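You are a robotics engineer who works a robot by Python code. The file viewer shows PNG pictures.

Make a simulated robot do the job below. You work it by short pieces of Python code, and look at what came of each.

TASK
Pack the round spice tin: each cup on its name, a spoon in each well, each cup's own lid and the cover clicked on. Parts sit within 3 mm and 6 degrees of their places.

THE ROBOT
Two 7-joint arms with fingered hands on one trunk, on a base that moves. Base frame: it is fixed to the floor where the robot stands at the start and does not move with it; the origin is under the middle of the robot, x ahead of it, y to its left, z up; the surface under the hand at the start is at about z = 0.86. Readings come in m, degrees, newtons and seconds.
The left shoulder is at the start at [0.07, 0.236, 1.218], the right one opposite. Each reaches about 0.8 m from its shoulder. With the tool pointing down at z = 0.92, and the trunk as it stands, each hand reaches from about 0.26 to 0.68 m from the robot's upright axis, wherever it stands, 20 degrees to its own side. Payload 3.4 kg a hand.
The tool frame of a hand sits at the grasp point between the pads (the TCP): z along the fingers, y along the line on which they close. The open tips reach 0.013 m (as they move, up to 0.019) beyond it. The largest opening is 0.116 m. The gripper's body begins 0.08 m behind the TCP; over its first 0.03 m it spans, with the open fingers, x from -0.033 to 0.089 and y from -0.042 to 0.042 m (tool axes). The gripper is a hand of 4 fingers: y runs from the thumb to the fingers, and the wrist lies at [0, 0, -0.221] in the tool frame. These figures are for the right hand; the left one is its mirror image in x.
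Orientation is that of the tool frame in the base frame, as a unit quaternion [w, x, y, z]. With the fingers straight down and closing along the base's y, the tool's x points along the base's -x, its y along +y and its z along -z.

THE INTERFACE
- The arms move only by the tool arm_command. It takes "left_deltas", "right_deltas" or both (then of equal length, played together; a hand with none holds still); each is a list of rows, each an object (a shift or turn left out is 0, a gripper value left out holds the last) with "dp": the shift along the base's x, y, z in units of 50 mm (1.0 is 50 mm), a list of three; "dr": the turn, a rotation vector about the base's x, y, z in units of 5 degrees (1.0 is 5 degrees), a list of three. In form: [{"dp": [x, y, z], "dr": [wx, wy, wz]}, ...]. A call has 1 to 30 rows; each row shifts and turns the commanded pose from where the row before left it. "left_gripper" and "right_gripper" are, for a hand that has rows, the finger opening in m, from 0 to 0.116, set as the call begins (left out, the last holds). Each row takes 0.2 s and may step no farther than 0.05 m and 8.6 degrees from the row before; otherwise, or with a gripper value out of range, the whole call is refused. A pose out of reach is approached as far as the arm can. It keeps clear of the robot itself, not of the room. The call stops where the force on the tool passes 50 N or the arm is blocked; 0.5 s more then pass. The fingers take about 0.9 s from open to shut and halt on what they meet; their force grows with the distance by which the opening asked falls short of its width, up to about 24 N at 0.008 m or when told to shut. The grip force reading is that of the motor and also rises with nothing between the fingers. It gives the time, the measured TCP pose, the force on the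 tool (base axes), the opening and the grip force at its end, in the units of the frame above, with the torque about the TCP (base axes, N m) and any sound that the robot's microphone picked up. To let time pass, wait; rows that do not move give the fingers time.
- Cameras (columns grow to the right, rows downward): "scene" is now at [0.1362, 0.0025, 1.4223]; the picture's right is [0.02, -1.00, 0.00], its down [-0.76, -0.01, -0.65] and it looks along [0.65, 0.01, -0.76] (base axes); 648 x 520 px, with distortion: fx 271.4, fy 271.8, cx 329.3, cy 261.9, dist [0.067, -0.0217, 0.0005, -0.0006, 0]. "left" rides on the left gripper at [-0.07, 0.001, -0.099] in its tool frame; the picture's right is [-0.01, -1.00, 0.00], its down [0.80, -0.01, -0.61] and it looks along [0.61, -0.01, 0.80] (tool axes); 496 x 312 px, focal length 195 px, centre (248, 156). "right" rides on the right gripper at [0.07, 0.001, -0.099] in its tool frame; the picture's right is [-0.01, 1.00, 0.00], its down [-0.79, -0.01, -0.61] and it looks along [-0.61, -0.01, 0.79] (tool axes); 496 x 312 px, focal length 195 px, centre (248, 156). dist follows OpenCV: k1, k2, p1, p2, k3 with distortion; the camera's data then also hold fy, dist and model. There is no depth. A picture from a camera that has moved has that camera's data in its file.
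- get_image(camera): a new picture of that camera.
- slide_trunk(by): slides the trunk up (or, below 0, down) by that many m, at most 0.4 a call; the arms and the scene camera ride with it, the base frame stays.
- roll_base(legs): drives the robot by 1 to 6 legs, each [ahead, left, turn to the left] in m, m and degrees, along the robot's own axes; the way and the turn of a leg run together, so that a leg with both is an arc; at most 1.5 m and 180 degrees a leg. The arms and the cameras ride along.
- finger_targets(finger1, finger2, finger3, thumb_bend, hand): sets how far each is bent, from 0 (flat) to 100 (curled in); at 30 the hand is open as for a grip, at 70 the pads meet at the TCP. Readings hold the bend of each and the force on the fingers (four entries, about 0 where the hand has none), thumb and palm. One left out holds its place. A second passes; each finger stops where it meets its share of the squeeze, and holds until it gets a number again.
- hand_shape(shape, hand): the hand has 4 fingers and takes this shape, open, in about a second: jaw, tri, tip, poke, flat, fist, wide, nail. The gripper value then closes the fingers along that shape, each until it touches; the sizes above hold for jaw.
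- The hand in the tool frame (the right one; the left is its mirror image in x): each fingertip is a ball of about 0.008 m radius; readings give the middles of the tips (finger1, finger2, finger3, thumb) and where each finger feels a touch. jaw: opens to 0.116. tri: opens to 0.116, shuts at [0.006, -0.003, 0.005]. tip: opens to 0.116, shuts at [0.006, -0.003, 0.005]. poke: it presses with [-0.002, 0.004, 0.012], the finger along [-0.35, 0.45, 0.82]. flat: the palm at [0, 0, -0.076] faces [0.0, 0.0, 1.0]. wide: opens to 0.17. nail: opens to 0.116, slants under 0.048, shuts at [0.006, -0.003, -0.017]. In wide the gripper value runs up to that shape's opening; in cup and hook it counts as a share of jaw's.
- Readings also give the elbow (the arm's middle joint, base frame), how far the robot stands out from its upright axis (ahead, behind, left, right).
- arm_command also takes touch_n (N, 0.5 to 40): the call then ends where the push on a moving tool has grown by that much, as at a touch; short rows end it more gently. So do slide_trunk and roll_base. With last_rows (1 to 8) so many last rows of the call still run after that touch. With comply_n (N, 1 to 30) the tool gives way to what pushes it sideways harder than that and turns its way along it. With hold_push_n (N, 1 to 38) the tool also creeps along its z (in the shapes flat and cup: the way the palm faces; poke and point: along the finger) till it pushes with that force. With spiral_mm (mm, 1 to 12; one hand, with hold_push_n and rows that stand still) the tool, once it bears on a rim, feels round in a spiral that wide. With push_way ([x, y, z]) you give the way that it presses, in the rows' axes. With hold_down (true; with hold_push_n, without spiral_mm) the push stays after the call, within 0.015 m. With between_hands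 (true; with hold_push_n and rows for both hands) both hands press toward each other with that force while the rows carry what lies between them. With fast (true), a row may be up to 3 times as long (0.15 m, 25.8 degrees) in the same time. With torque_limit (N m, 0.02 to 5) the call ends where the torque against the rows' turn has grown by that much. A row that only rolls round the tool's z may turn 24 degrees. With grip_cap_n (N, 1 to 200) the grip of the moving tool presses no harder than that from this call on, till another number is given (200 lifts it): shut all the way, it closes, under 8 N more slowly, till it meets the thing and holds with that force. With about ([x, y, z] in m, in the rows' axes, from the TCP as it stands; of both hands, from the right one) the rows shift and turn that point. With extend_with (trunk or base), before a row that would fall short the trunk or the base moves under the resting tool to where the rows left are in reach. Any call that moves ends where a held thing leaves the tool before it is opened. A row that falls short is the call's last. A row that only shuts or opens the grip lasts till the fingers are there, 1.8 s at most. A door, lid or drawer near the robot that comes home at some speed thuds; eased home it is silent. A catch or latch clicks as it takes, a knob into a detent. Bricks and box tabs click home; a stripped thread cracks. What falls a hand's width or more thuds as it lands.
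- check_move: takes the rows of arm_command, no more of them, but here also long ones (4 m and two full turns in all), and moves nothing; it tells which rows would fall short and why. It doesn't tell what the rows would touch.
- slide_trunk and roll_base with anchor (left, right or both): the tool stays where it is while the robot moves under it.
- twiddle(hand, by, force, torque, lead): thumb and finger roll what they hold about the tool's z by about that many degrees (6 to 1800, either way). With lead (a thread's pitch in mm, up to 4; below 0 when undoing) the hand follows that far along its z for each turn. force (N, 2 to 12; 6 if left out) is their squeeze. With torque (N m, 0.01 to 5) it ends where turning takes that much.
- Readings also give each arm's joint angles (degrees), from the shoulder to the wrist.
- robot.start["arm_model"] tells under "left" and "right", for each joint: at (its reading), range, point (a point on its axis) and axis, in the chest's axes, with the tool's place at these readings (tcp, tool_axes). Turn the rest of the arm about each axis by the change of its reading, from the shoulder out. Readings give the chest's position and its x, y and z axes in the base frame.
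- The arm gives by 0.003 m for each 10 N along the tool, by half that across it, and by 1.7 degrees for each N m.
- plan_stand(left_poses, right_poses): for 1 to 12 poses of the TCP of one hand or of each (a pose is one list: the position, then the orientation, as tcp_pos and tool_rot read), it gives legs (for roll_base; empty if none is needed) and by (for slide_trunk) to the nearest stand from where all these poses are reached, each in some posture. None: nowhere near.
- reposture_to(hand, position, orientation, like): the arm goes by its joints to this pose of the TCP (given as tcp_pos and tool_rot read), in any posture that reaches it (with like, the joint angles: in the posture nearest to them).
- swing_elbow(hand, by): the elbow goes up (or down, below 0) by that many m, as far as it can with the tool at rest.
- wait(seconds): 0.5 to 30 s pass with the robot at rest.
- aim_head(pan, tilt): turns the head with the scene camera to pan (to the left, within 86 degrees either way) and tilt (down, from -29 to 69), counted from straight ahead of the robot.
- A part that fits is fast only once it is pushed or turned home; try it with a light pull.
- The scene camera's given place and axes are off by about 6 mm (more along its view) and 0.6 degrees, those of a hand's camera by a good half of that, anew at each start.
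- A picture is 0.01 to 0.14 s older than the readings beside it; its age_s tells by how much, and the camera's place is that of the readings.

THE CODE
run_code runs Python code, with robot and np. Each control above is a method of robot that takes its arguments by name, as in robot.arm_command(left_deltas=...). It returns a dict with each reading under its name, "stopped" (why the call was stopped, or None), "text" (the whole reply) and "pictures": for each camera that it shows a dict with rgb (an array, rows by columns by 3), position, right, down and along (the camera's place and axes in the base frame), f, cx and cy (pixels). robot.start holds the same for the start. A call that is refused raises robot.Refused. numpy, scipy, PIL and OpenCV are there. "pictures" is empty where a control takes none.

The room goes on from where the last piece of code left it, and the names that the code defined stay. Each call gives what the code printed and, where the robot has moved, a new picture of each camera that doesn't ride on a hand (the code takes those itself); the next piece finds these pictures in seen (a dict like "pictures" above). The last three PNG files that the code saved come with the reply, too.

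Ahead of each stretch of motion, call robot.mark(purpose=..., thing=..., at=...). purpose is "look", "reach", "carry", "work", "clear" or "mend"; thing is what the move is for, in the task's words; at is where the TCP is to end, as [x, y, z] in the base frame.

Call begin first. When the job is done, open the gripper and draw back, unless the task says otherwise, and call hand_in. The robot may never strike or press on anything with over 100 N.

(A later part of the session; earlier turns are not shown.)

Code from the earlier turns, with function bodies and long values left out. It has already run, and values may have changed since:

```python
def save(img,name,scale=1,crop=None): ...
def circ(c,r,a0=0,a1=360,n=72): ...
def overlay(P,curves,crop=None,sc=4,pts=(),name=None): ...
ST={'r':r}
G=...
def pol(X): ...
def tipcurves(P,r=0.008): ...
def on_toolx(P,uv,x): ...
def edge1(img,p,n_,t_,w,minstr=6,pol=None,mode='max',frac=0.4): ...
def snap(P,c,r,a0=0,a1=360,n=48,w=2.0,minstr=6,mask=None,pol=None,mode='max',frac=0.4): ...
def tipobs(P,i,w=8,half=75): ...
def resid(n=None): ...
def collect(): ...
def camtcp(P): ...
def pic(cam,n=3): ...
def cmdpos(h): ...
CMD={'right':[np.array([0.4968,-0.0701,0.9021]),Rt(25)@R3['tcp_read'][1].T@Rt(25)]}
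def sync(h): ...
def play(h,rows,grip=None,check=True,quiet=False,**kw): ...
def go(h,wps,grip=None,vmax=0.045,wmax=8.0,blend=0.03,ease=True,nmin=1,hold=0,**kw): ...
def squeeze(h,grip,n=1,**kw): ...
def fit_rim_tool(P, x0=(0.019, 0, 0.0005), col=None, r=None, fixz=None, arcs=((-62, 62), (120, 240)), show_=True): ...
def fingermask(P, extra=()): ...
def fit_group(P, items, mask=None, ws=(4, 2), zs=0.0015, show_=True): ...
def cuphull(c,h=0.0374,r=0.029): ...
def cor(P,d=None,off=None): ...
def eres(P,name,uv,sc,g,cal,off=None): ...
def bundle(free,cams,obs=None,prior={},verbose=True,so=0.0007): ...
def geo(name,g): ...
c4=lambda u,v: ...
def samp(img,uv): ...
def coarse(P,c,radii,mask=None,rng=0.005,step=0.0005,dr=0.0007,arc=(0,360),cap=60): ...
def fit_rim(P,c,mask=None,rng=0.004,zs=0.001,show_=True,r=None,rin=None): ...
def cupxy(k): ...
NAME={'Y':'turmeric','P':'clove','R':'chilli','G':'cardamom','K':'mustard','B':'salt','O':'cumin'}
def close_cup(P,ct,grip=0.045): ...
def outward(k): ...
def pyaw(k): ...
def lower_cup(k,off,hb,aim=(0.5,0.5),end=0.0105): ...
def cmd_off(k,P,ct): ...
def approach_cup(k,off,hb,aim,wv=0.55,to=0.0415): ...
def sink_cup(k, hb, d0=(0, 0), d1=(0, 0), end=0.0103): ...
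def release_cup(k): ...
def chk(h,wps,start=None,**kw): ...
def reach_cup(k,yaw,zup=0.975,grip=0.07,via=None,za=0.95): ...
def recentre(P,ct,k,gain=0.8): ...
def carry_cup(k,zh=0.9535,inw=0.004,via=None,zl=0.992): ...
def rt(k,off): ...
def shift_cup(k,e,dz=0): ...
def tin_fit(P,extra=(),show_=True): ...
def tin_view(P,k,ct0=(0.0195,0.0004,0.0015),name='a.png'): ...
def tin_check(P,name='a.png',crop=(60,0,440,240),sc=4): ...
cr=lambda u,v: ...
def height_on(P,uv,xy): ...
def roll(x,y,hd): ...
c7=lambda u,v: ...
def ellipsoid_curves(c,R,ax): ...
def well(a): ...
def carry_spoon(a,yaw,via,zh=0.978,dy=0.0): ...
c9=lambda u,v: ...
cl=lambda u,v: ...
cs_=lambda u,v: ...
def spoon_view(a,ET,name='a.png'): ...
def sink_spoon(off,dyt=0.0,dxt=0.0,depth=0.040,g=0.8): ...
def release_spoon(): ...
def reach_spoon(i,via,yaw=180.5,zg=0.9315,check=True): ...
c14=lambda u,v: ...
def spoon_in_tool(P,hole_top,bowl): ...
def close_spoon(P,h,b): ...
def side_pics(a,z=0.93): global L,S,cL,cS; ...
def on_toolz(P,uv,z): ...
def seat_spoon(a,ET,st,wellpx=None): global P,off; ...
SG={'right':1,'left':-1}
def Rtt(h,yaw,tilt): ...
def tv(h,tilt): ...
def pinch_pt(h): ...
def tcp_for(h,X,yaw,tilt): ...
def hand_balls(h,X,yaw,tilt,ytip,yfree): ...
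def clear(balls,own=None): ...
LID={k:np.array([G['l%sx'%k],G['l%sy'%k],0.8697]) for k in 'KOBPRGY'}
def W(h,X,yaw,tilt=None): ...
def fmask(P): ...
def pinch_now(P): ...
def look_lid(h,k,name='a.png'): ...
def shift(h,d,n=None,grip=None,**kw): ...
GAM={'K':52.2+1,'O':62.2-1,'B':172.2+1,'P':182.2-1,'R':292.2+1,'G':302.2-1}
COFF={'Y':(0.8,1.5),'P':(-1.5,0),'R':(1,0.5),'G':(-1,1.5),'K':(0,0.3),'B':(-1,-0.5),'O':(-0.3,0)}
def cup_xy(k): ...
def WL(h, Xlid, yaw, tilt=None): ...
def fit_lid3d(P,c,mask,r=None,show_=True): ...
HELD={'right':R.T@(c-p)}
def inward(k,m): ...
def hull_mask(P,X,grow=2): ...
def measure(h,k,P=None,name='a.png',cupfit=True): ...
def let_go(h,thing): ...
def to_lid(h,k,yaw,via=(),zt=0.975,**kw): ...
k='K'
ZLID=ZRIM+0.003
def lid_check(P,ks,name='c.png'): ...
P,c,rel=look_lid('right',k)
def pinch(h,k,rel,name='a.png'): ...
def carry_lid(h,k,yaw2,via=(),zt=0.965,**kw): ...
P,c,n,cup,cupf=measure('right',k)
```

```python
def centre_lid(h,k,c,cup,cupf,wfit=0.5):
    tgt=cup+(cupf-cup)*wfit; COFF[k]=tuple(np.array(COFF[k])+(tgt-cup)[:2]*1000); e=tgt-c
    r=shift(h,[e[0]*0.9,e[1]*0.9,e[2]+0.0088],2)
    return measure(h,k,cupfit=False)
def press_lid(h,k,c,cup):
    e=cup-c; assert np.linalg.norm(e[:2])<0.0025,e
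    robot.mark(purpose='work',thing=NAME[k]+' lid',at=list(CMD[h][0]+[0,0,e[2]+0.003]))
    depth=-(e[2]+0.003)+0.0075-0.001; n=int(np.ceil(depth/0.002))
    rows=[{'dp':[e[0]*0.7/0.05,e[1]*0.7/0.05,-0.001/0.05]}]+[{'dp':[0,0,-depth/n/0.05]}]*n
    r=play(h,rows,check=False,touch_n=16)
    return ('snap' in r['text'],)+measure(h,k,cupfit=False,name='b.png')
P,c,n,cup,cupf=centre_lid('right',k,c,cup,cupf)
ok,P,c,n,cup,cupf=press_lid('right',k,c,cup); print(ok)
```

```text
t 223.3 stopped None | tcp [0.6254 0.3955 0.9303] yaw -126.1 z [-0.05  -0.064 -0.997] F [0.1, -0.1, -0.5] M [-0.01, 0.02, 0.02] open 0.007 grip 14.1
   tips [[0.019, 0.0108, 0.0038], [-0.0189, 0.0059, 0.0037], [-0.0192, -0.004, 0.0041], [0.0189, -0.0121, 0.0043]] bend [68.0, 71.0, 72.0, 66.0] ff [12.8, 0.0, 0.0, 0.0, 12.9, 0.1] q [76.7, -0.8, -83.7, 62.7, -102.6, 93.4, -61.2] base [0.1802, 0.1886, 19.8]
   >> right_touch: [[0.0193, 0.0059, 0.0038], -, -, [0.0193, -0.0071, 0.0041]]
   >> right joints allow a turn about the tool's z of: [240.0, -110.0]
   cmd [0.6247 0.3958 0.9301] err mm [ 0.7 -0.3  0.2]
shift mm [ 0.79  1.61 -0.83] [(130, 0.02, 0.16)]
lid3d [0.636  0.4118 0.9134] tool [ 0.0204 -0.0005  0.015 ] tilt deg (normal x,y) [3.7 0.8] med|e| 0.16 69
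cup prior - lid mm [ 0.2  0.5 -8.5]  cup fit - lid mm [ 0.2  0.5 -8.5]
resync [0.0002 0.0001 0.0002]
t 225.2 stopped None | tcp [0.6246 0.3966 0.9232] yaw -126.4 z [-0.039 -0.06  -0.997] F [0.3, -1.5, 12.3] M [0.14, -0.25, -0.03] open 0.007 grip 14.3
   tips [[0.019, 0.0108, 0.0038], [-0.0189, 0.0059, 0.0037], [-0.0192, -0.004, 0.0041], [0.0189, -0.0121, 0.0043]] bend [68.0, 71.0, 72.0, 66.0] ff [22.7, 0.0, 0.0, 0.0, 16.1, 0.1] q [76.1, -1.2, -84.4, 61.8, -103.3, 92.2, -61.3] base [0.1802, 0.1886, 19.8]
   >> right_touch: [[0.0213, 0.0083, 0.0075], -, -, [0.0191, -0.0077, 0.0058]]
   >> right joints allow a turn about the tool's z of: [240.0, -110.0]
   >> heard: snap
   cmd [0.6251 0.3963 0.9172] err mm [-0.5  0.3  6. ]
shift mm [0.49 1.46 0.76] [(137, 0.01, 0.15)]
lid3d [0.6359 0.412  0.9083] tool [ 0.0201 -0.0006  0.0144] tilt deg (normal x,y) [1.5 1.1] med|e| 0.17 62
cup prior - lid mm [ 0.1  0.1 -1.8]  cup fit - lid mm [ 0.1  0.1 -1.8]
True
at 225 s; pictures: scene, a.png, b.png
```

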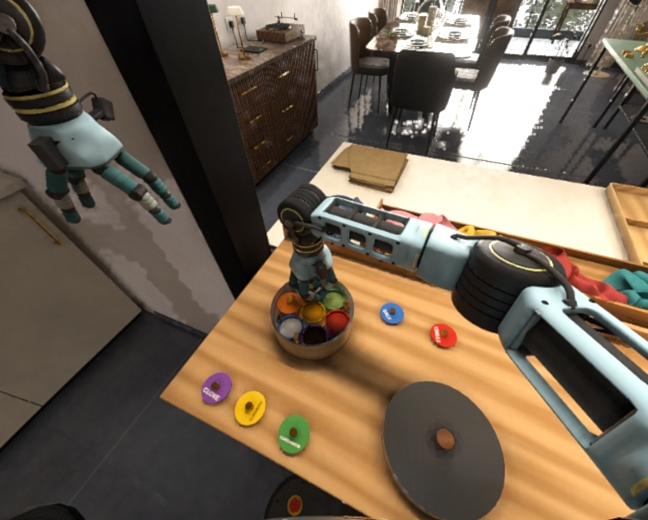

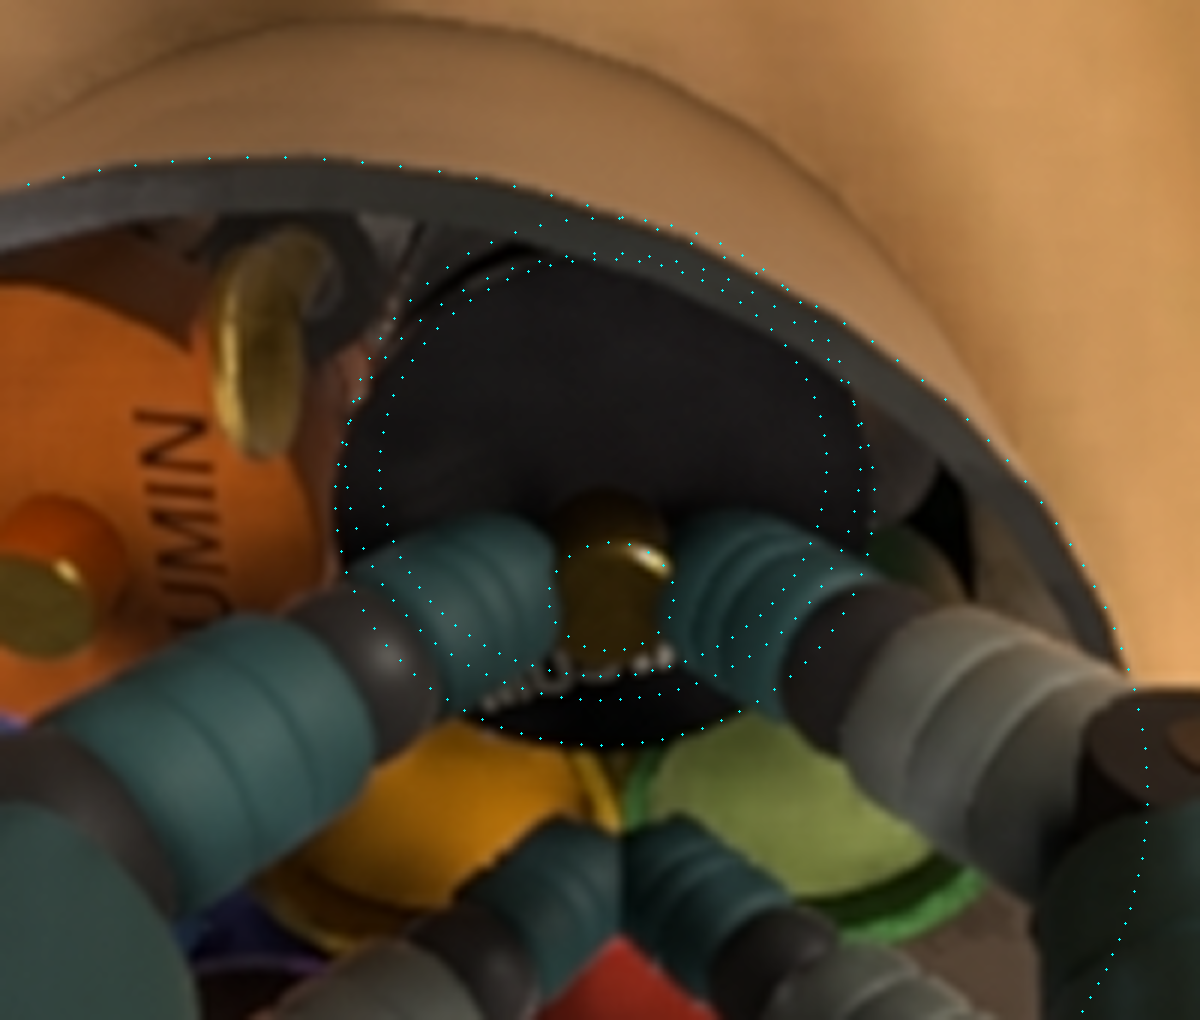

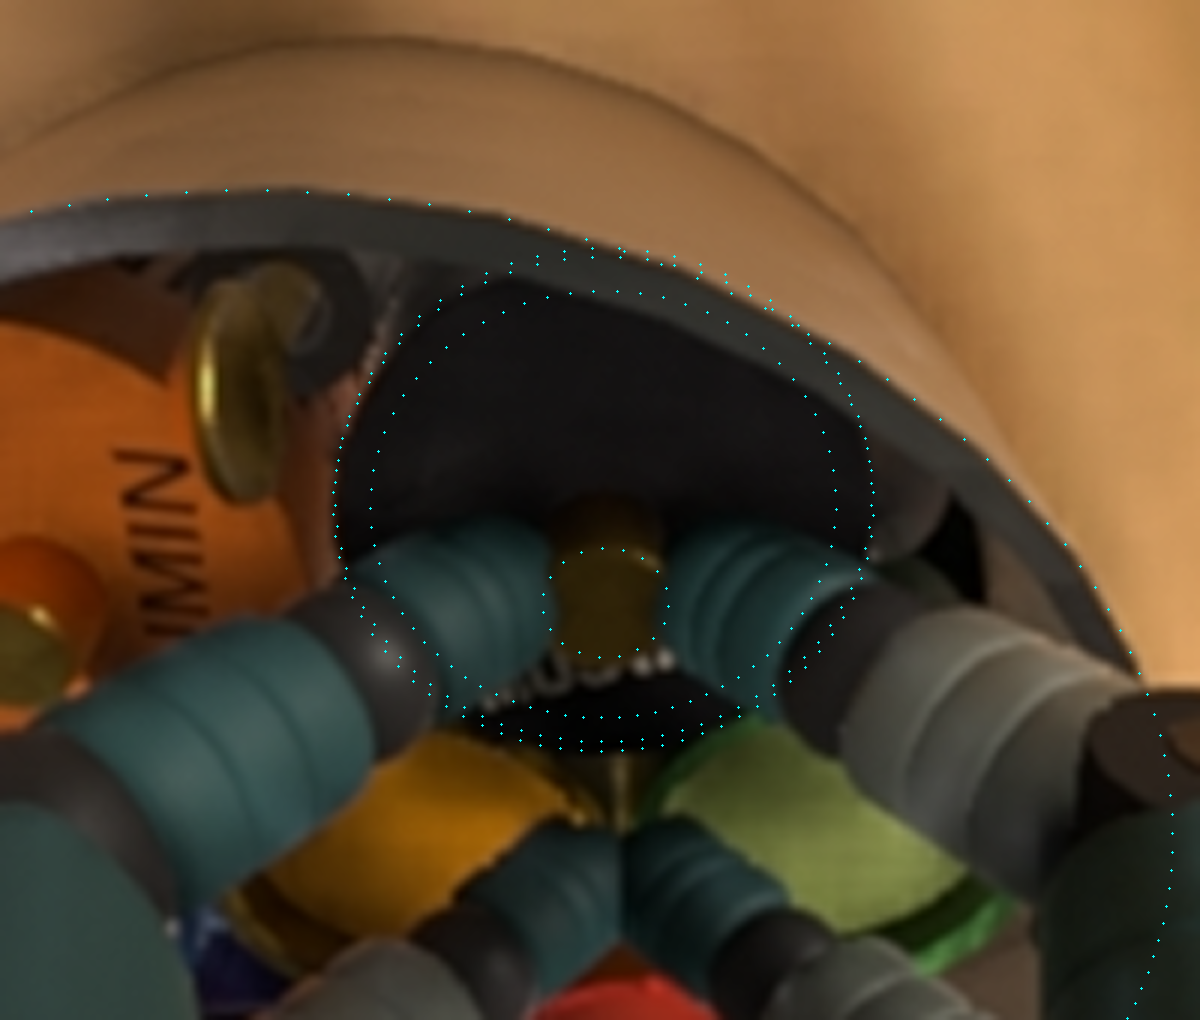

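```python
def pull_check(h,k):
    F=ST['r'][h+'_wrist_force'][2]; up=0.0004*max(F,0)+0.0055
    robot.mark(purpose='work',thing=NAME[k]+' lid',at=list(CMD[h][0]+[0,0,up]))
    r=play(h,[{'dp':[0,0,up/2/0.05]}]*2+[{'dp':[0,0,0]}]*4,check=False)
    out=measure(h,k,cupfit=False); return (r[h+'_mean force'][2],)+out
def set_and_let_go(h,k,c,cup):
    dz=(cup-c)[2]+0.003
    r=shift(h,[0,0,min(-0.002,dz)-0.0005],1)
    p,R=CMD[h]; robot.mark(purpose='clear',thing=NAME[k]+' lid',at=[p[0],p[1],0.975])
    d=R@np.array([0,HELD[h][1]*0.5,0])+[0,0,0.002]
    r=play(h,[{'dp':(d/0.05).tolist()},{'dp':[0,0,0]}],0.0245,check=False)
    P=pic(h,3); save(P['rgb'],'c.png',6,(150,20,350,190)); return r
Fz,P,c,n,cup,cupf=pull_check('right',k); print(Fz)
if Fz<-0.45: r=set_and_let_go('right',k,c,cup)
```

```text
t 226.5 stopped None | tcp [0.6253 0.3985 0.9266] yaw -126.0 z [-0.048 -0.065 -0.997] F [-0.2, 0.0, -0.4] M [-0.01, 0.02, 0.0] open 0.0069 grip 14.0
   tips [[0.019, 0.0108, 0.0038], [-0.0189, 0.0059, 0.0037], [-0.0192, -0.004, 0.0041], [0.0189, -0.0121, 0.0043]] bend [68.0, 71.0, 72.0, 66.0] ff [13.2, 0.0, 0.0, 0.0, 13.0, 0.0] q [76.6, -1.3, -84.0, 61.9, -102.6, 93.0, -61.4] base [0.1802, 0.1886, 19.8]
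   >> left_mean force: [-0.21, -0.33, 0.29]
   >> right_mean force: [0.35, 0.03, -0.8]
   >> right_touch: [[0.0194, 0.0066, 0.0043], -, -, [0.0199, -0.0066, 0.0043]]
   >> right joints allow a turn about the tool's z of: [240.0, -110.0]
   cmd [0.6251 0.3963 0.9276] err mm [ 0.2  2.2 -1. ]
shift mm [1.15 1.02 0.62] [(133, 0.05, 0.18)]
lid3d [0.6361 0.4128 0.9115] tool [ 0.02   -0.0007  0.0146] tilt deg (normal x,y) [0.8 1.3] med|e| 0.15 70
cup prior - lid mm [ 0.5 -1.1 -5.2]  cup fit - lid mm [ 0.5 -1.1 -5.2]
-0.8
t 227.1 stopped None | tcp [0.6249 0.3967 0.9252] yaw -126.0 z [-0.048 -0.065 -0.997] F [0.8, 0.3, -1.2] M [-0.05, 0.01, 0.0] open 0.0069 grip 14.0
   tips [[0.019, 0.0108, 0.0038], [-0.0189, 0.0059, 0.0037], [-0.0192, -0.004, 0.0041], [0.0189, -0.0121, 0.0043]] bend [68.0, 71.0, 72.0, 66.0] ff [13.3, 0.0, 0.1, 0.1, 13.0, 0.0] q [76.4, -1.4, -84.1, 61.6, -102.7, 92.8, -61.6] base [0.1802, 0.1886, 19.8]
   >> right_touch: [[0.0193, 0.0066, 0.0039], -, -, [0.0184, -0.0075, 0.0044]]
   >> right joints allow a turn about the tool's z of: [240.0, -110.0]
   cmd [0.6251 0.3963 0.9249] err mm [-0.2  0.4  0.3]
t 228.1 stopped None | tcp [0.6265 0.3965 0.9271] yaw -126.0 z [-0.048 -0.065 -0.997] F [0.3, 0.5, -0.1] M [0.02, 0.0, -0.01] open 0.026 grip 0.2
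   tips [[0.0189, 0.02, 0.005], [-0.0187, 0.0187, 0.0046], [-0.019, -0.0188, 0.0049], [0.0197, -0.0211, 0.0042]] bend [62.0, 63.0, 62.0, 60.0] ff [0.0, 0.0, 0.0, 0.0, 0.0, 0.0] q [76.6, -1.3, -84.1, 61.7, -102.6, 92.9, -61.6] base [0.1802, 0.1886, 19.8]
   >> right joints allow a turn about the tool's z of: [240.0, -110.0]
   cmd [0.6249 0.3964 0.9269] err mm [1.6 0.1 0.2]
at 228 s; pictures: scene, a.png, c.png
```

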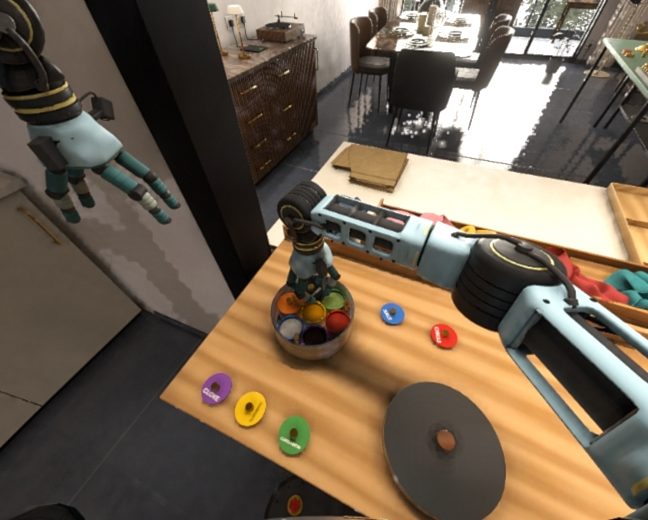

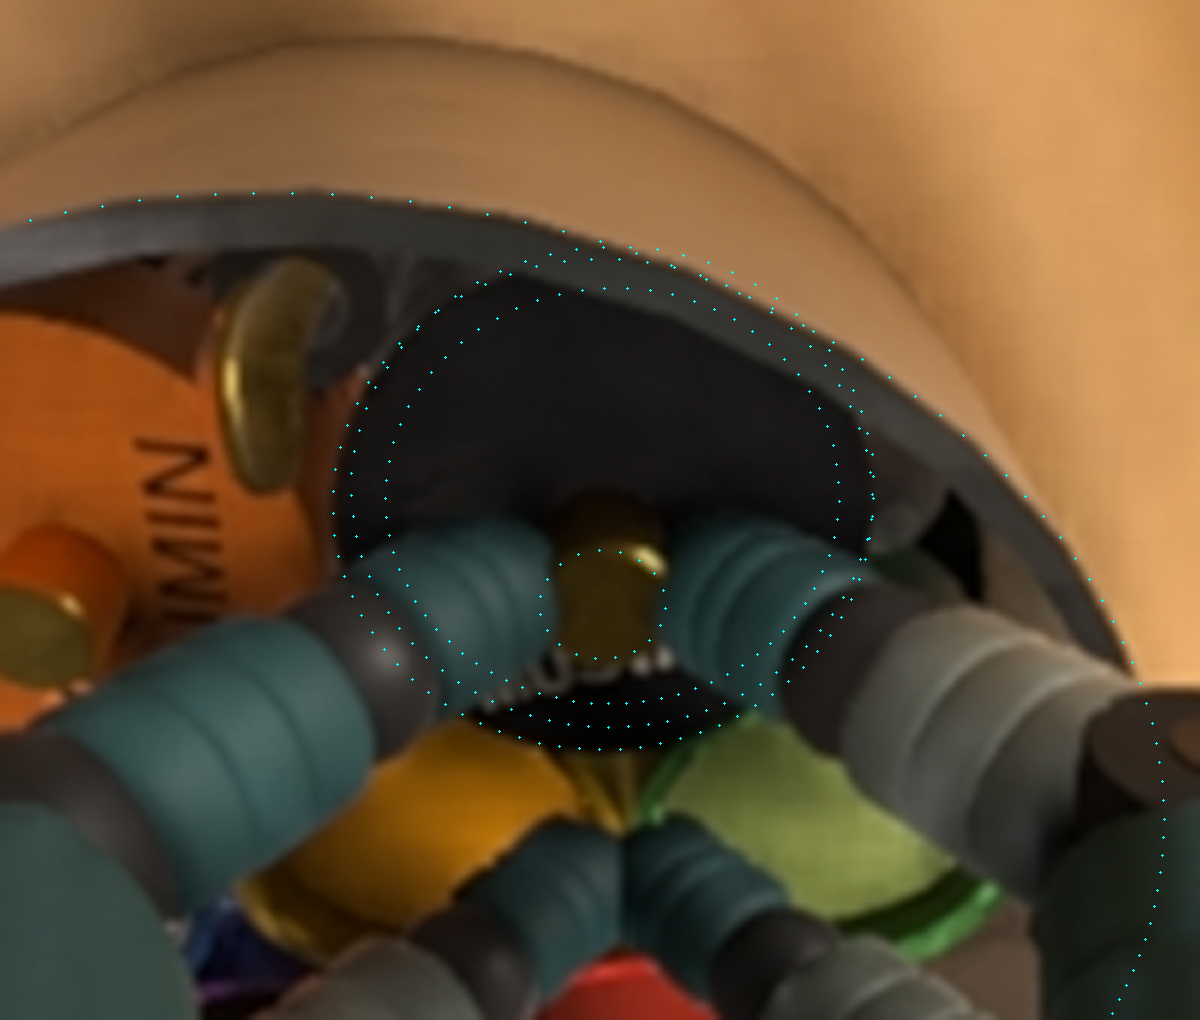

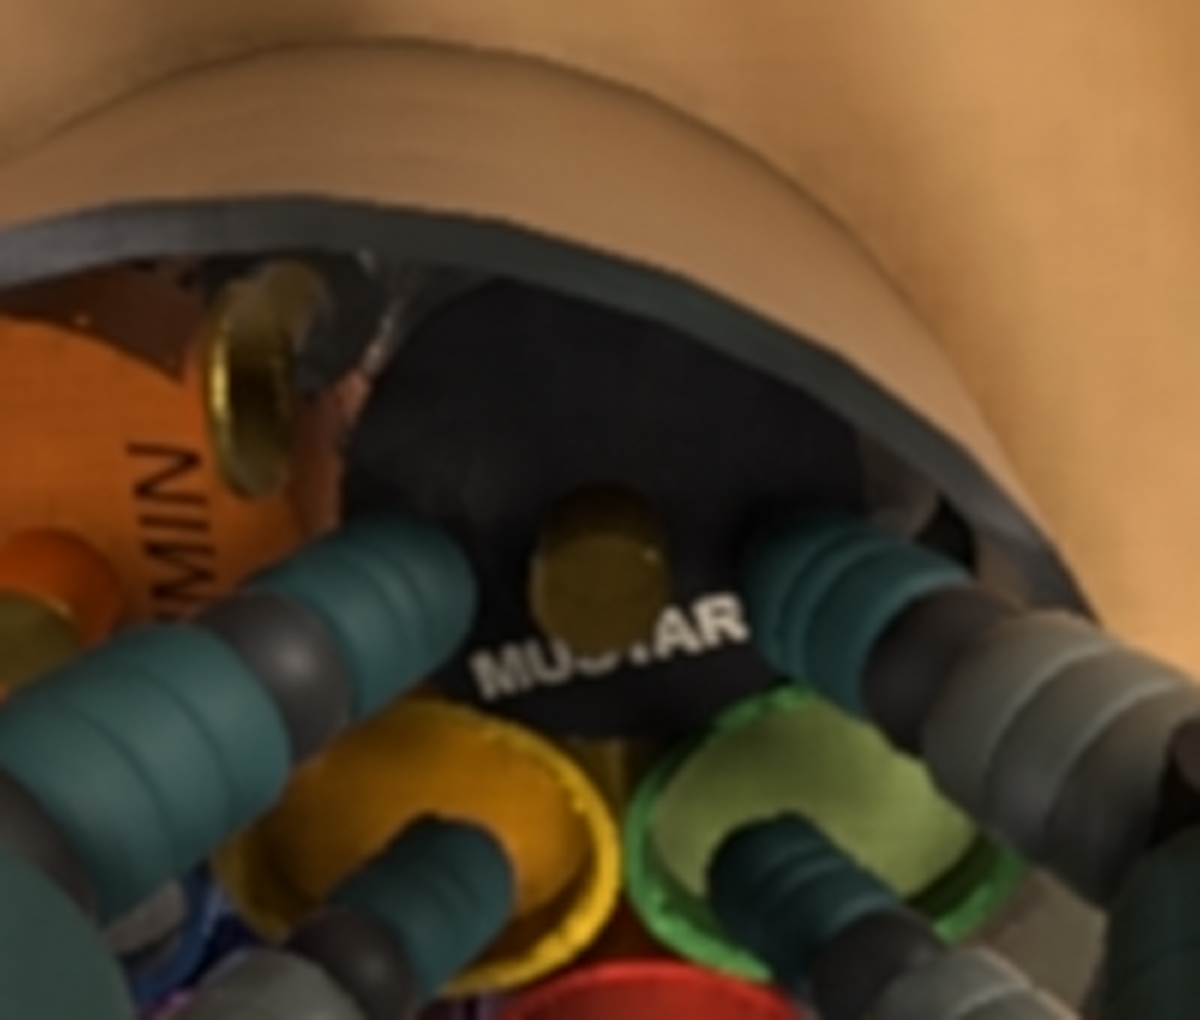

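```python
def reach_lid(h,k,yaw,via=(),**kw):
    p,R=CMD[h]; X=LID[k]; y0=ST['yaw'+h]; here=p+R@pinch_pt(h)
    wps=[W(h,np.r_[here[:2],0.978],y0)]+[W(h,*v) for v in via]+[W(h,np.r_[X[:2],0.955],yaw),W(h,np.r_[X[:2],0.898],yaw)]
    robot.mark(purpose='reach',thing=NAME[k]+' lid',at=list(W(h,X+[0,0,0.012],yaw)[0]))
    r=go(h,wps,blend=0.025,**kw)
    P,c,rel=look_lid(h,k); LID[k]=c.copy(); return P,c,rel
def down_to_knob(h,k,rel):
    r=shift(h,[rel[0]*0.7,rel[1]*0.7,rel[2]+0.0122],2)
    return look_lid(h,k,'b.png')
k='R'
P,c,rel=reach_lid('right',k,170,via=[([0.642,0.28,0.975],205)])
P,c,rel=down_to_knob('right',k,rel)
```

```text
t 231.8 stopped None | tcp [0.6361 0.1082 0.9021] yaw 170.7 z [-0.079  0.01  -0.997] F [-0.9, -0.2, -0.3] M [-0.01, 0.01, 0.02] open 0.026 grip 0.1
   tips [[0.0189, 0.02, 0.005], [-0.0184, 0.0204, 0.0039], [-0.0189, -0.0201, 0.0054], [0.0197, -0.0211, 0.0042]] bend [62.0, 62.0, 62.0, 61.0] ff [0.1, 0.0, 0.1, 0.1, 0.0, 0.0] q [62.2, 61.3, -76.3, 115.5, -102.0, 86.4, -8.0] base [0.1802, 0.1886, 19.8]
   >> right joints allow a turn about the tool's z of: [180.0, -160.0]
   cmd [0.6337 0.1061 0.9033] err mm [ 2.4  2.1 -1.2]
rim world [0.6537 0.1029 0.8692] tool [0.0207 0.0018 0.033 ] med|e| 0.24 86
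lid top rel. pinch point mm [ -1.   -1.8 -29.4]
t 232.8 stopped None | tcp [0.6337 0.1077 0.8871] yaw 170.7 z [-0.079  0.012 -0.997] F [0.8, -0.7, -0.8] M [-0.02, 0.05, 0.0] open 0.026 grip 0.1
   tips [[0.0189, 0.02, 0.005], [-0.0184, 0.0204, 0.0039], [-0.0189, -0.0201, 0.0054], [0.0197, -0.0211, 0.0042]] bend [62.0, 62.0, 62.0, 61.0] ff [0.0, 0.0, 0.0, 0.0, 0.0, 0.1] q [60.5, 61.1, -77.3, 114.8, -103.9, 84.4, -8.3] base [0.1802, 0.1886, 19.8]
   >> right joints allow a turn about the tool's z of: [180.0, -160.0]
   cmd [0.633  0.1048 0.8862] err mm [0.7 2.9 0.9]
rim world [0.6528 0.1024 0.8698] tool [0.0213 0.0007 0.0158] med|e| 0.29 85
lid top rel. pinch point mm [  1.2  -1.  -12.3]
at 233 s; pictures: scene, a.png, b.png
```

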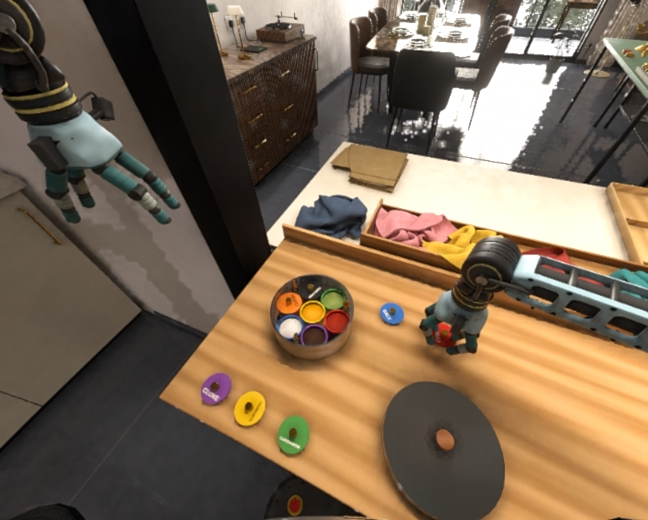

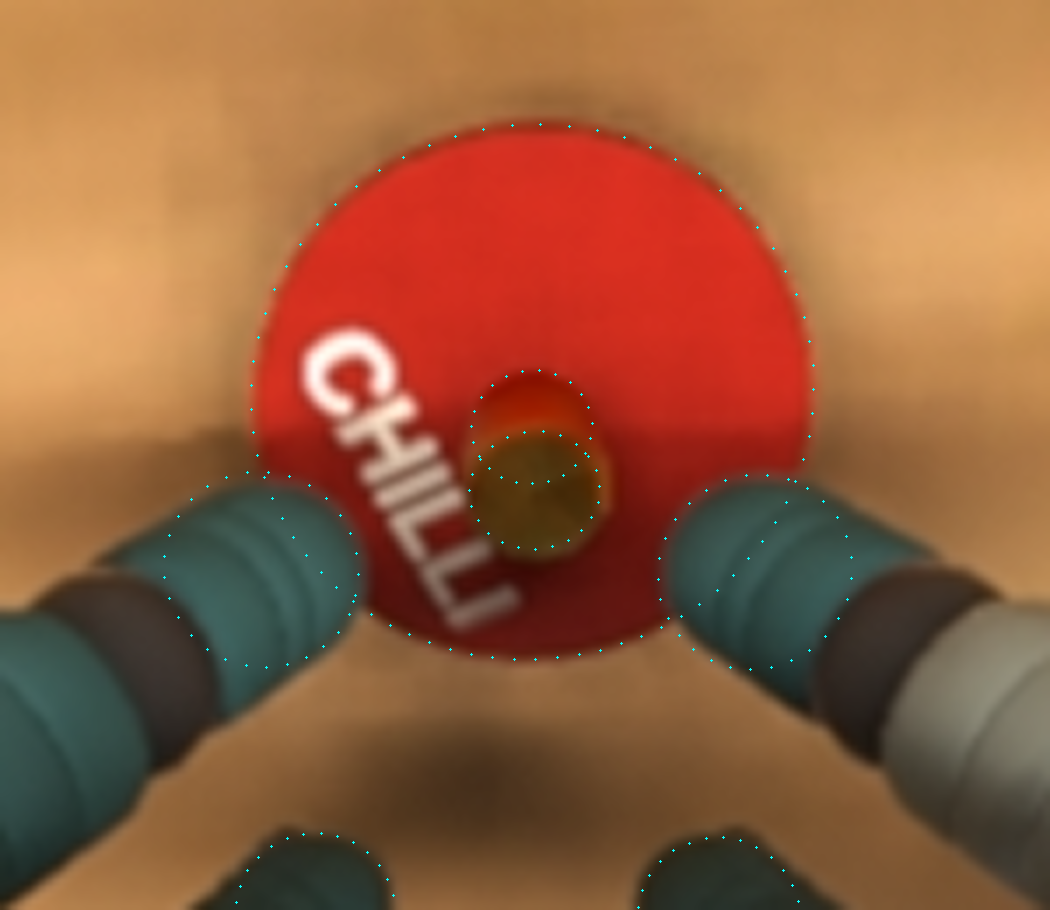

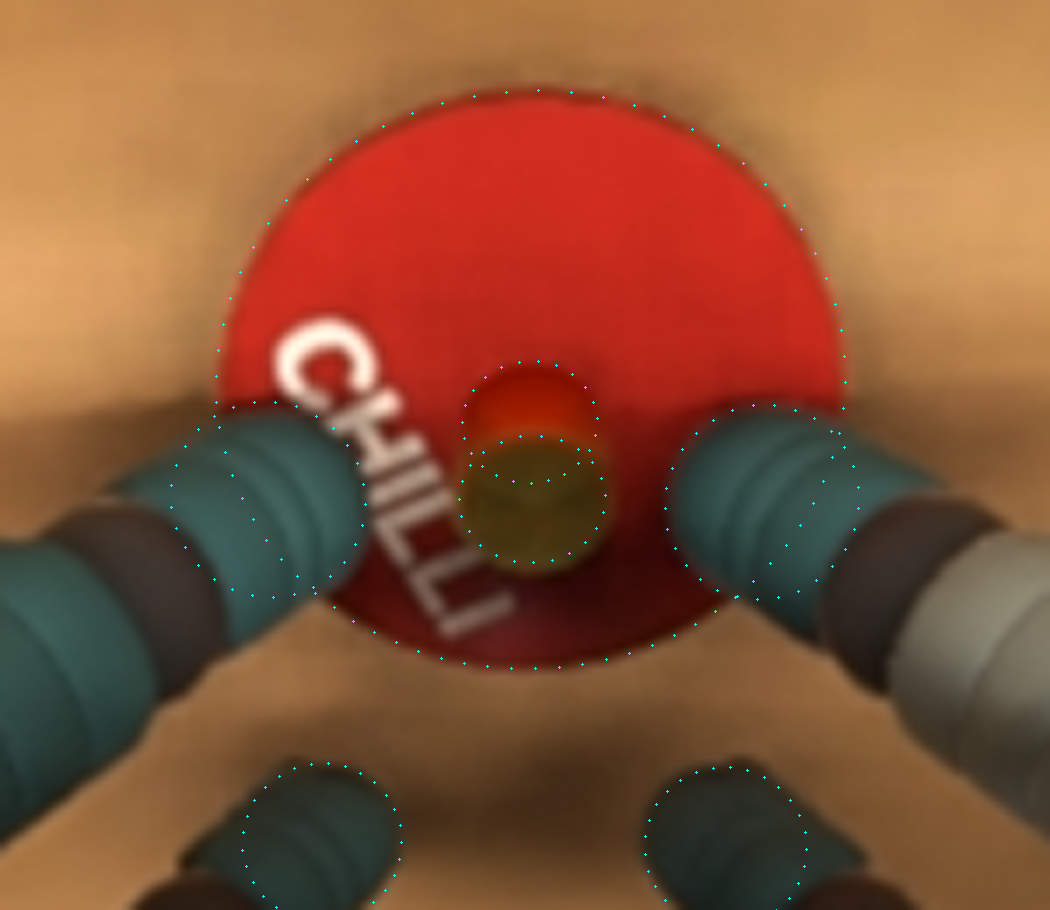

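```python
def pinch(h,k,rel,name='a.png'):
    R=CMD[h][1]; ux=R[:2,0]*SG[h]; ex=rel[:2]@ux-0.0005; dz=rel[2]+0.0120
    if abs(ex)>0.0013 or dz>0.0007 or dz<-0.0012:
        shift(h,[*(ux*ex*0.9),dz],1,quiet=True)
    r=squeeze(h,0.0,2,grip_cap_n=14)
    P=pic(h,4); p,R=P['tcp']; m=fmask(P); c,n=fit_lid3d(P,LID[k],m); HELD[h]=R.T@(c-p)
    overlay(cor(P),[circ(c,G['rl']),circ(c+0.013*n,0.006,n=24)]+tipcurves(P),(173,40,323,170),7,name=name)
    ff=r[h+'_finger forces']; assert ff[0]>3 and ff[4]>3,ff
    return P,c,n
P,c,n=pinch('right',k,rel,'b.png')
r=carry_lid('right',k,GAM[k]-180,via=[([0.62,0.22,0.965],135)],vmax=0.04)
P,c,n,cup,cupf=measure('right',k)
```

```text
t 234.2 stopped None | tcp [0.6336 0.1078 0.887 ] yaw 170.7 z [-0.079  0.012 -0.997] F [-0.2, -0.7, -0.1] M [0.02, -0.02, 0.02] open 0.0065 grip 13.6
   tips [[0.019, 0.0112, 0.0051], [-0.019, 0.004, 0.0038], [-0.0187, -0.0066, 0.0039], [0.0193, -0.0122, 0.003]] bend [67.0, 72.0, 71.0, 66.0] ff [12.4, 0.0, 0.1, 0.1, 12.2, 0.0] q [60.5, 61.1, -77.3, 114.8, -103.9, 84.3, -8.3] base [0.1802, 0.1886, 19.8]
   >> left_mean force: [0.08, -0.24, 0.01]
   >> right_mean force: [-0.08, -0.04, 0.28]
   >> right_touch: [[0.0184, 0.0076, 0.0041], -, -, [0.0186, -0.0073, 0.0036]]
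   >> right joints allow a turn about the tool's z of: [180.0, -160.0]
   cmd [0.633  0.1048 0.8862] err mm [0.6 3.  0.8]
lid3d [0.6527 0.1039 0.8691] tool [ 0.0211 -0.0007  0.0165] tilt deg (normal x,y) [ 1.8 -1.6] med|e| 0.10 109
t 237.7 stopped None | tcp [0.5751 0.3484 0.9397] yaw 113.8 z [-0.036  0.076 -0.996] F [0.1, 0.4, -0.7] M [-0.01, 0.03, -0.02] open 0.0061 grip 14.1
   tips [[0.019, 0.0112, 0.0051], [-0.019, 0.004, 0.0038], [-0.0187, -0.0066, 0.0039], [0.0193, -0.0122, 0.003]] bend [67.0, 72.0, 71.0, 66.0] ff [12.8, 0.1, 0.1, 0.0, 12.8, 0.0] q [69.7, 16.6, -78.6, 95.9, -107.5, 92.4, 72.2] base [0.1802, 0.1886, 19.8]
   >> right_touch: [[0.0183, 0.0072, 0.0039], -, -, [0.0186, -0.0073, 0.0048]]
   >> right joints allow a turn about the tool's z of: [110.0, -240.0]
   cmd [0.5744 0.3503 0.9383] err mm [ 0.7 -1.9  1.4]
shift mm [-0.42 -0.74  0.17] [(127, -0.01, 0.13)]
lid3d [0.583  0.3315 0.9233] tool [ 0.0213 -0.0005  0.0151] tilt deg (normal x,y) [-0.6 -0.4] med|e| 0.24 109
cup fit vs prior mm [ 0.5 -0.9] n 21 med|e| 0.43
cup prior - lid mm [ -1.   -4.7 -17.4]  cup fit - lid mm [ -0.5  -5.6 -17.4]
at 238 s; pictures: scene, b.png, a.png
```

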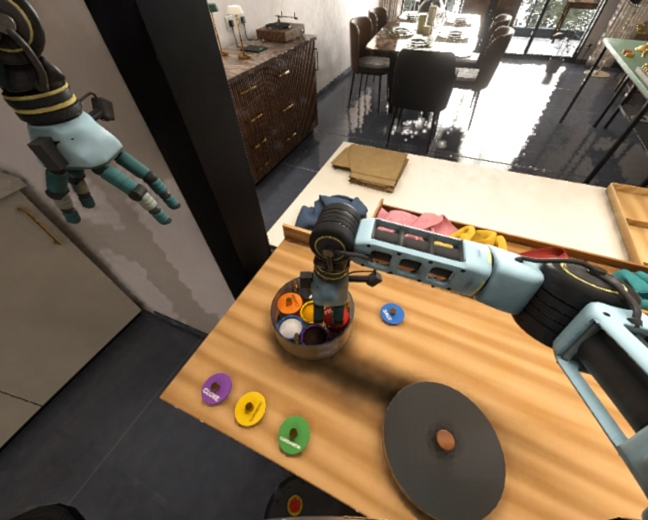

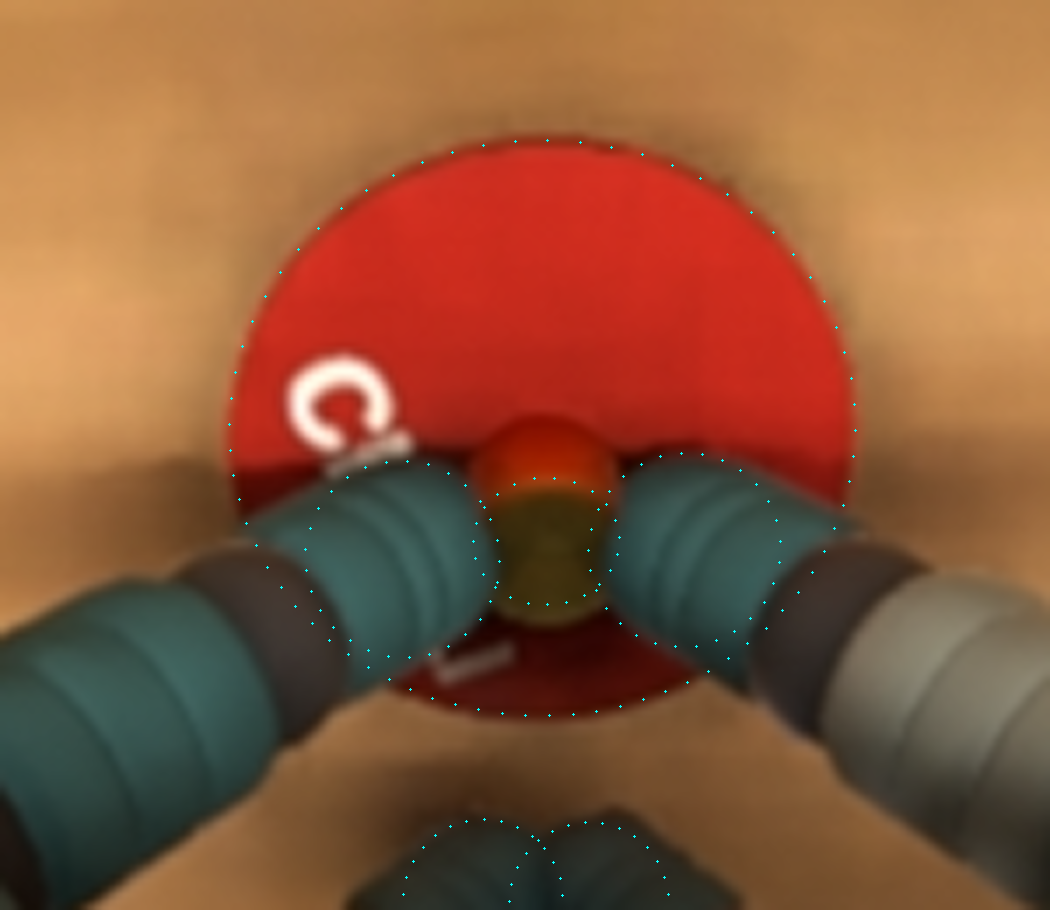

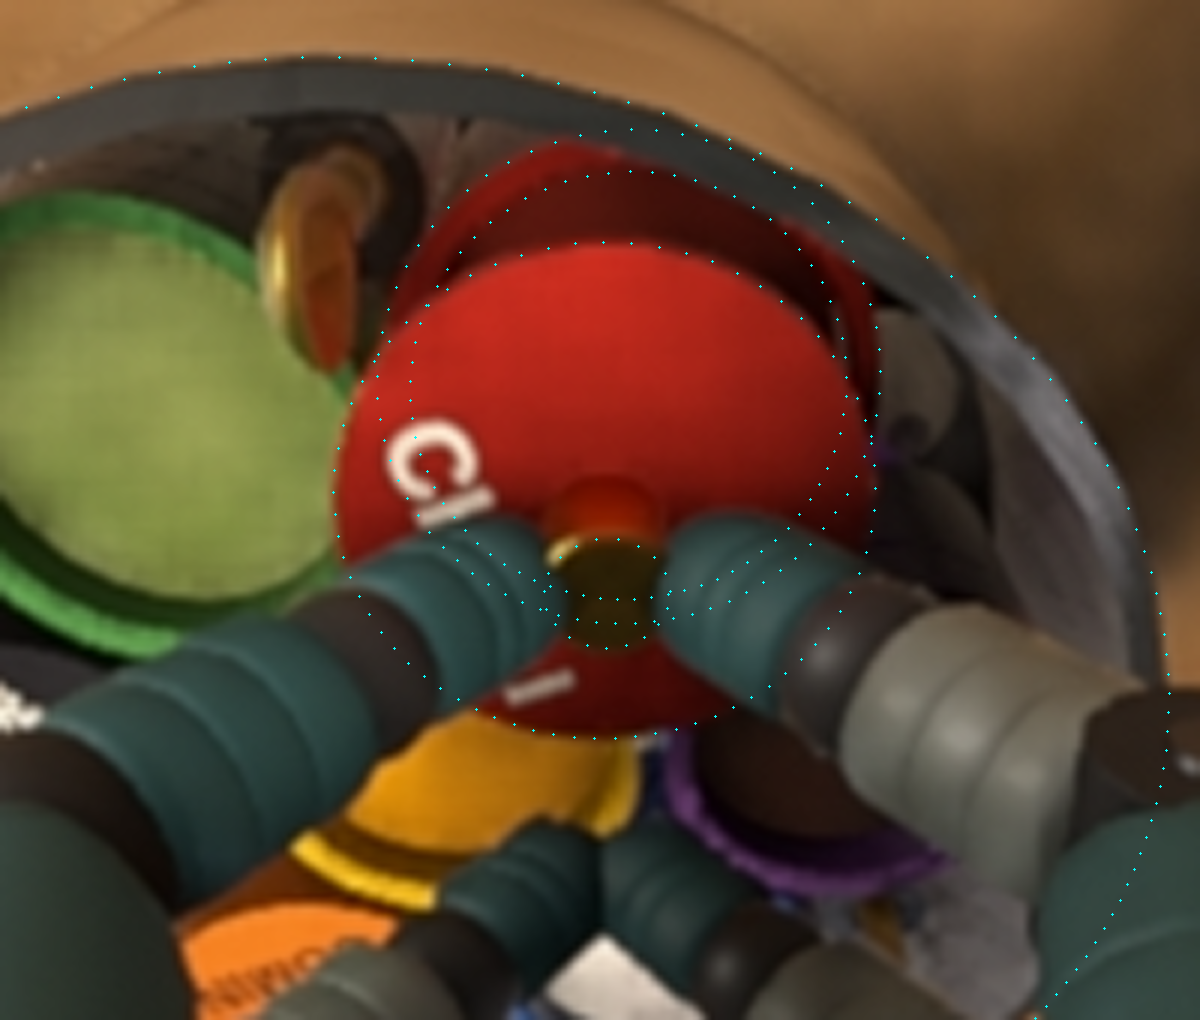

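```python
def seat(h,k,c,cup,cupf,wfit=0.7):
    P,c,n,cup,cupf=centre_lid(h,k,c,cup,cupf,wfit)
    ok,P,c,n,cup,cupf=press_lid(h,k,c,cup); print('SNAP',ok)
    if not ok: return False,P,c,cup
    Fz,P,c,n,cup,cupf=pull_check(h,k); print('PULL',Fz)
    if Fz>-0.4: return False,P,c,cup
    set_and_let_go(h,k,c,cup); return True,P,c,cup
ok,P,c,cup=seat('right',k,c,cup,cupf,0.8); print(ok)
```

```text
t 238.6 stopped None | tcp [0.5748 0.3456 0.9309] yaw 113.8 z [-0.036  0.076 -0.996] F [-0.3, 0.6, 0.4] M [0.0, -0.03, -0.03] open 0.0061 grip 13.6
   tips [[0.019, 0.0112, 0.0051], [-0.019, 0.004, 0.0038], [-0.0187, -0.0066, 0.0039], [0.0193, -0.0122, 0.003]] bend [67.0, 72.0, 71.0, 66.0] ff [12.7, 0.0, 0.0, 0.1, 12.8, 0.1] q [68.8, 17.6, -79.2, 96.7, -108.2, 91.6, 72.2] base [0.1802, 0.1886, 19.8]
   >> right_touch: [[0.0181, 0.007, 0.0039], -, -, [0.0186, -0.0071, 0.0039]]
   >> right joints allow a turn about the tool's z of: [110.0, -240.0]
   cmd [0.5738 0.3454 0.9296] err mm [1.  0.2 1.3]
shift mm [ 0.74 -2.43 -0.58] [(130, -0.01, 0.14)]
lid3d [0.5835 0.3255 0.9149] tool [ 0.0212 -0.0007  0.0147] tilt deg (normal x,y) [-2.  0.] med|e| 0.20 84
cup prior - lid mm [ 0.  -1.1 -9.8]  cup fit - lid mm [ 0.  -1.1 -9.8]
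resync [-0.0008 -0.      0.0074]
t 240.9 stopped stopped in row 8 (right hand): the force on the tool changed by as much as was asked; the commanded pose now lies on the row's line, as far along as the tool got | tcp [0.5737 0.3438 0.9238] yaw 113.9 z [-0.032  0.064 -0.997] F [-0.3, -1.0, 3.9] M [-0.07, -0.03, -0.01] open 0.0062 grip 13.8
   tips [[0.0188, 0.0106, 0.0043], [-0.019, 0.004, 0.0038], [-0.0187, -0.0066, 0.0039], [0.0193, -0.0122, 0.003]] bend [68.0, 72.0, 71.0, 66.0] ff [14.6, 0.0, 0.0, 0.0, 14.0, 0.0] q [68.5, 17.2, -80.0, 96.0, -108.8, 91.3, 72.0] base [0.1802, 0.1886, 19.8]
   >> right_touch: [[0.0186, 0.0066, 0.0041], -, -, [0.0186, -0.0068, 0.004]]
   >> right joints allow a turn about the tool's z of: [120.0, -240.0]
   >> heard: snap
   >> stopped in row 8 (right hand): the force on the tool changed by as much as was asked; the commanded pose now lies on the row's line, as far along as the tool got
   cmd [0.5731 0.3446 0.9228] err mm [ 0.6 -0.8  1. ]
shift mm [ 1.72 -1.3   1.15] [(127, -0.01, 0.15)]
lid3d [0.5845 0.3252 0.9099] tool [ 0.0213 -0.0006  0.0139] tilt deg (normal x,y) [-1.2  0.7] med|e| 0.09 66
cup prior - lid mm [ 0.   0.3 -3.1]  cup fit - lid mm [ 0.   0.3 -3.1]
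SNAP True
t 242.1 stopped None | tcp [0.574  0.3443 0.9308] yaw 113.9 z [-0.033  0.069 -0.997] F [-0.2, 0.2, -0.8] M [0.05, 0.04, -0.02] open 0.0062 grip 13.7
   tips [[0.0188, 0.0106, 0.0054], [-0.019, 0.004, 0.0038], [-0.0187, -0.0066, 0.0039], [0.0193, -0.0122, 0.003]] bend [68.0, 72.0, 71.0, 66.0] ff [13.6, 0.0, 0.0, 0.0, 13.5, 0.1] q [68.9, 17.3, -79.4, 96.5, -108.3, 91.8, 72.3] base [0.1802, 0.1886, 19.8]
   >> left_mean force: [-0.28, 0.12, -0.07]
   >> right_mean force: [-0.5, -0.18, -1.08]
   >> right_touch: [[0.0175, 0.0062, 0.0034], -, -, [0.0188, -0.0078, 0.0045]]
   >> right joints allow a turn about the tool's z of: [110.0, -240.0]
   cmd [0.5731 0.3446 0.9299] err mm [ 0.9 -0.3  0.9]
shift mm [-0.88 -1.36  0.75] [(123, -0.01, 0.14)]
lid3d [0.5818 0.3265 0.9154] tool [ 0.0211 -0.0006  0.0146] tilt deg (normal x,y) [-0.6  0.8] med|e| 0.12 75
cup prior - lid mm [ 0.2 -1.  -8.9]  cup fit - lid mm [ 0.2 -1.  -8.9]
PULL -1.08
t 243.1 stopped None | tcp [0.5745 0.3453 0.9247] yaw 113.9 z [-0.033  0.069 -0.997] F [0.5, -0.3, 1.1] M [-0.02, -0.02, 0.0] open 0.0062 grip 13.7
   tips [[0.0188, 0.0106, 0.0054], [-0.019, 0.004, 0.0038], [-0.0187, -0.0066, 0.0039], [0.0193, -0.0122, 0.003]] bend [68.0, 72.0, 71.0, 66.0] ff [13.6, 0.1, 0.1, 0.0, 13.7, 0.0] q [68.4, 17.3, -79.9, 96.1, -108.8, 91.2, 72.0] base [0.1802, 0.1886, 19.8]
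   >> right_touch: [[0.0182, 0.0066, 0.004], -, -, [0.0194, -0.0067, 0.0043]]
   >> right joints allow a turn about the tool's z of: [110.0, -240.0]
   cmd [0.5731 0.3446 0.9234] err mm [1.4 0.7 1.3]
t 244.0 stopped None | tcp [0.5743 0.3443 0.9264] yaw 113.9 z [-0.031  0.07  -0.997] F [-0.1, 0.3, 0.1] M [-0.01, 0.01, -0.03] open 0.0251 grip 0.0
   tips [[0.0186, 0.0192, 0.0041], [-0.0192, 0.0171, 0.0047], [-0.019, -0.0177, 0.0046], [0.019, -0.0209, 0.0057]] bend [62.0, 63.0, 63.0, 61.0] ff [0.1, 0.0, 0.1, 0.1, 0.0, 0.1] q [68.6, 17.3, -79.7, 96.2, -108.6, 91.4, 72.1] base [0.1802, 0.1886, 19.8]
   >> right joints allow a turn about the tool's z of: [110.0, -240.0]
   cmd [0.5734 0.3447 0.9254] err mm [ 0.9 -0.4  1. ]
True
at 244 s; pictures: scene, b.png, a.png, c.png
```

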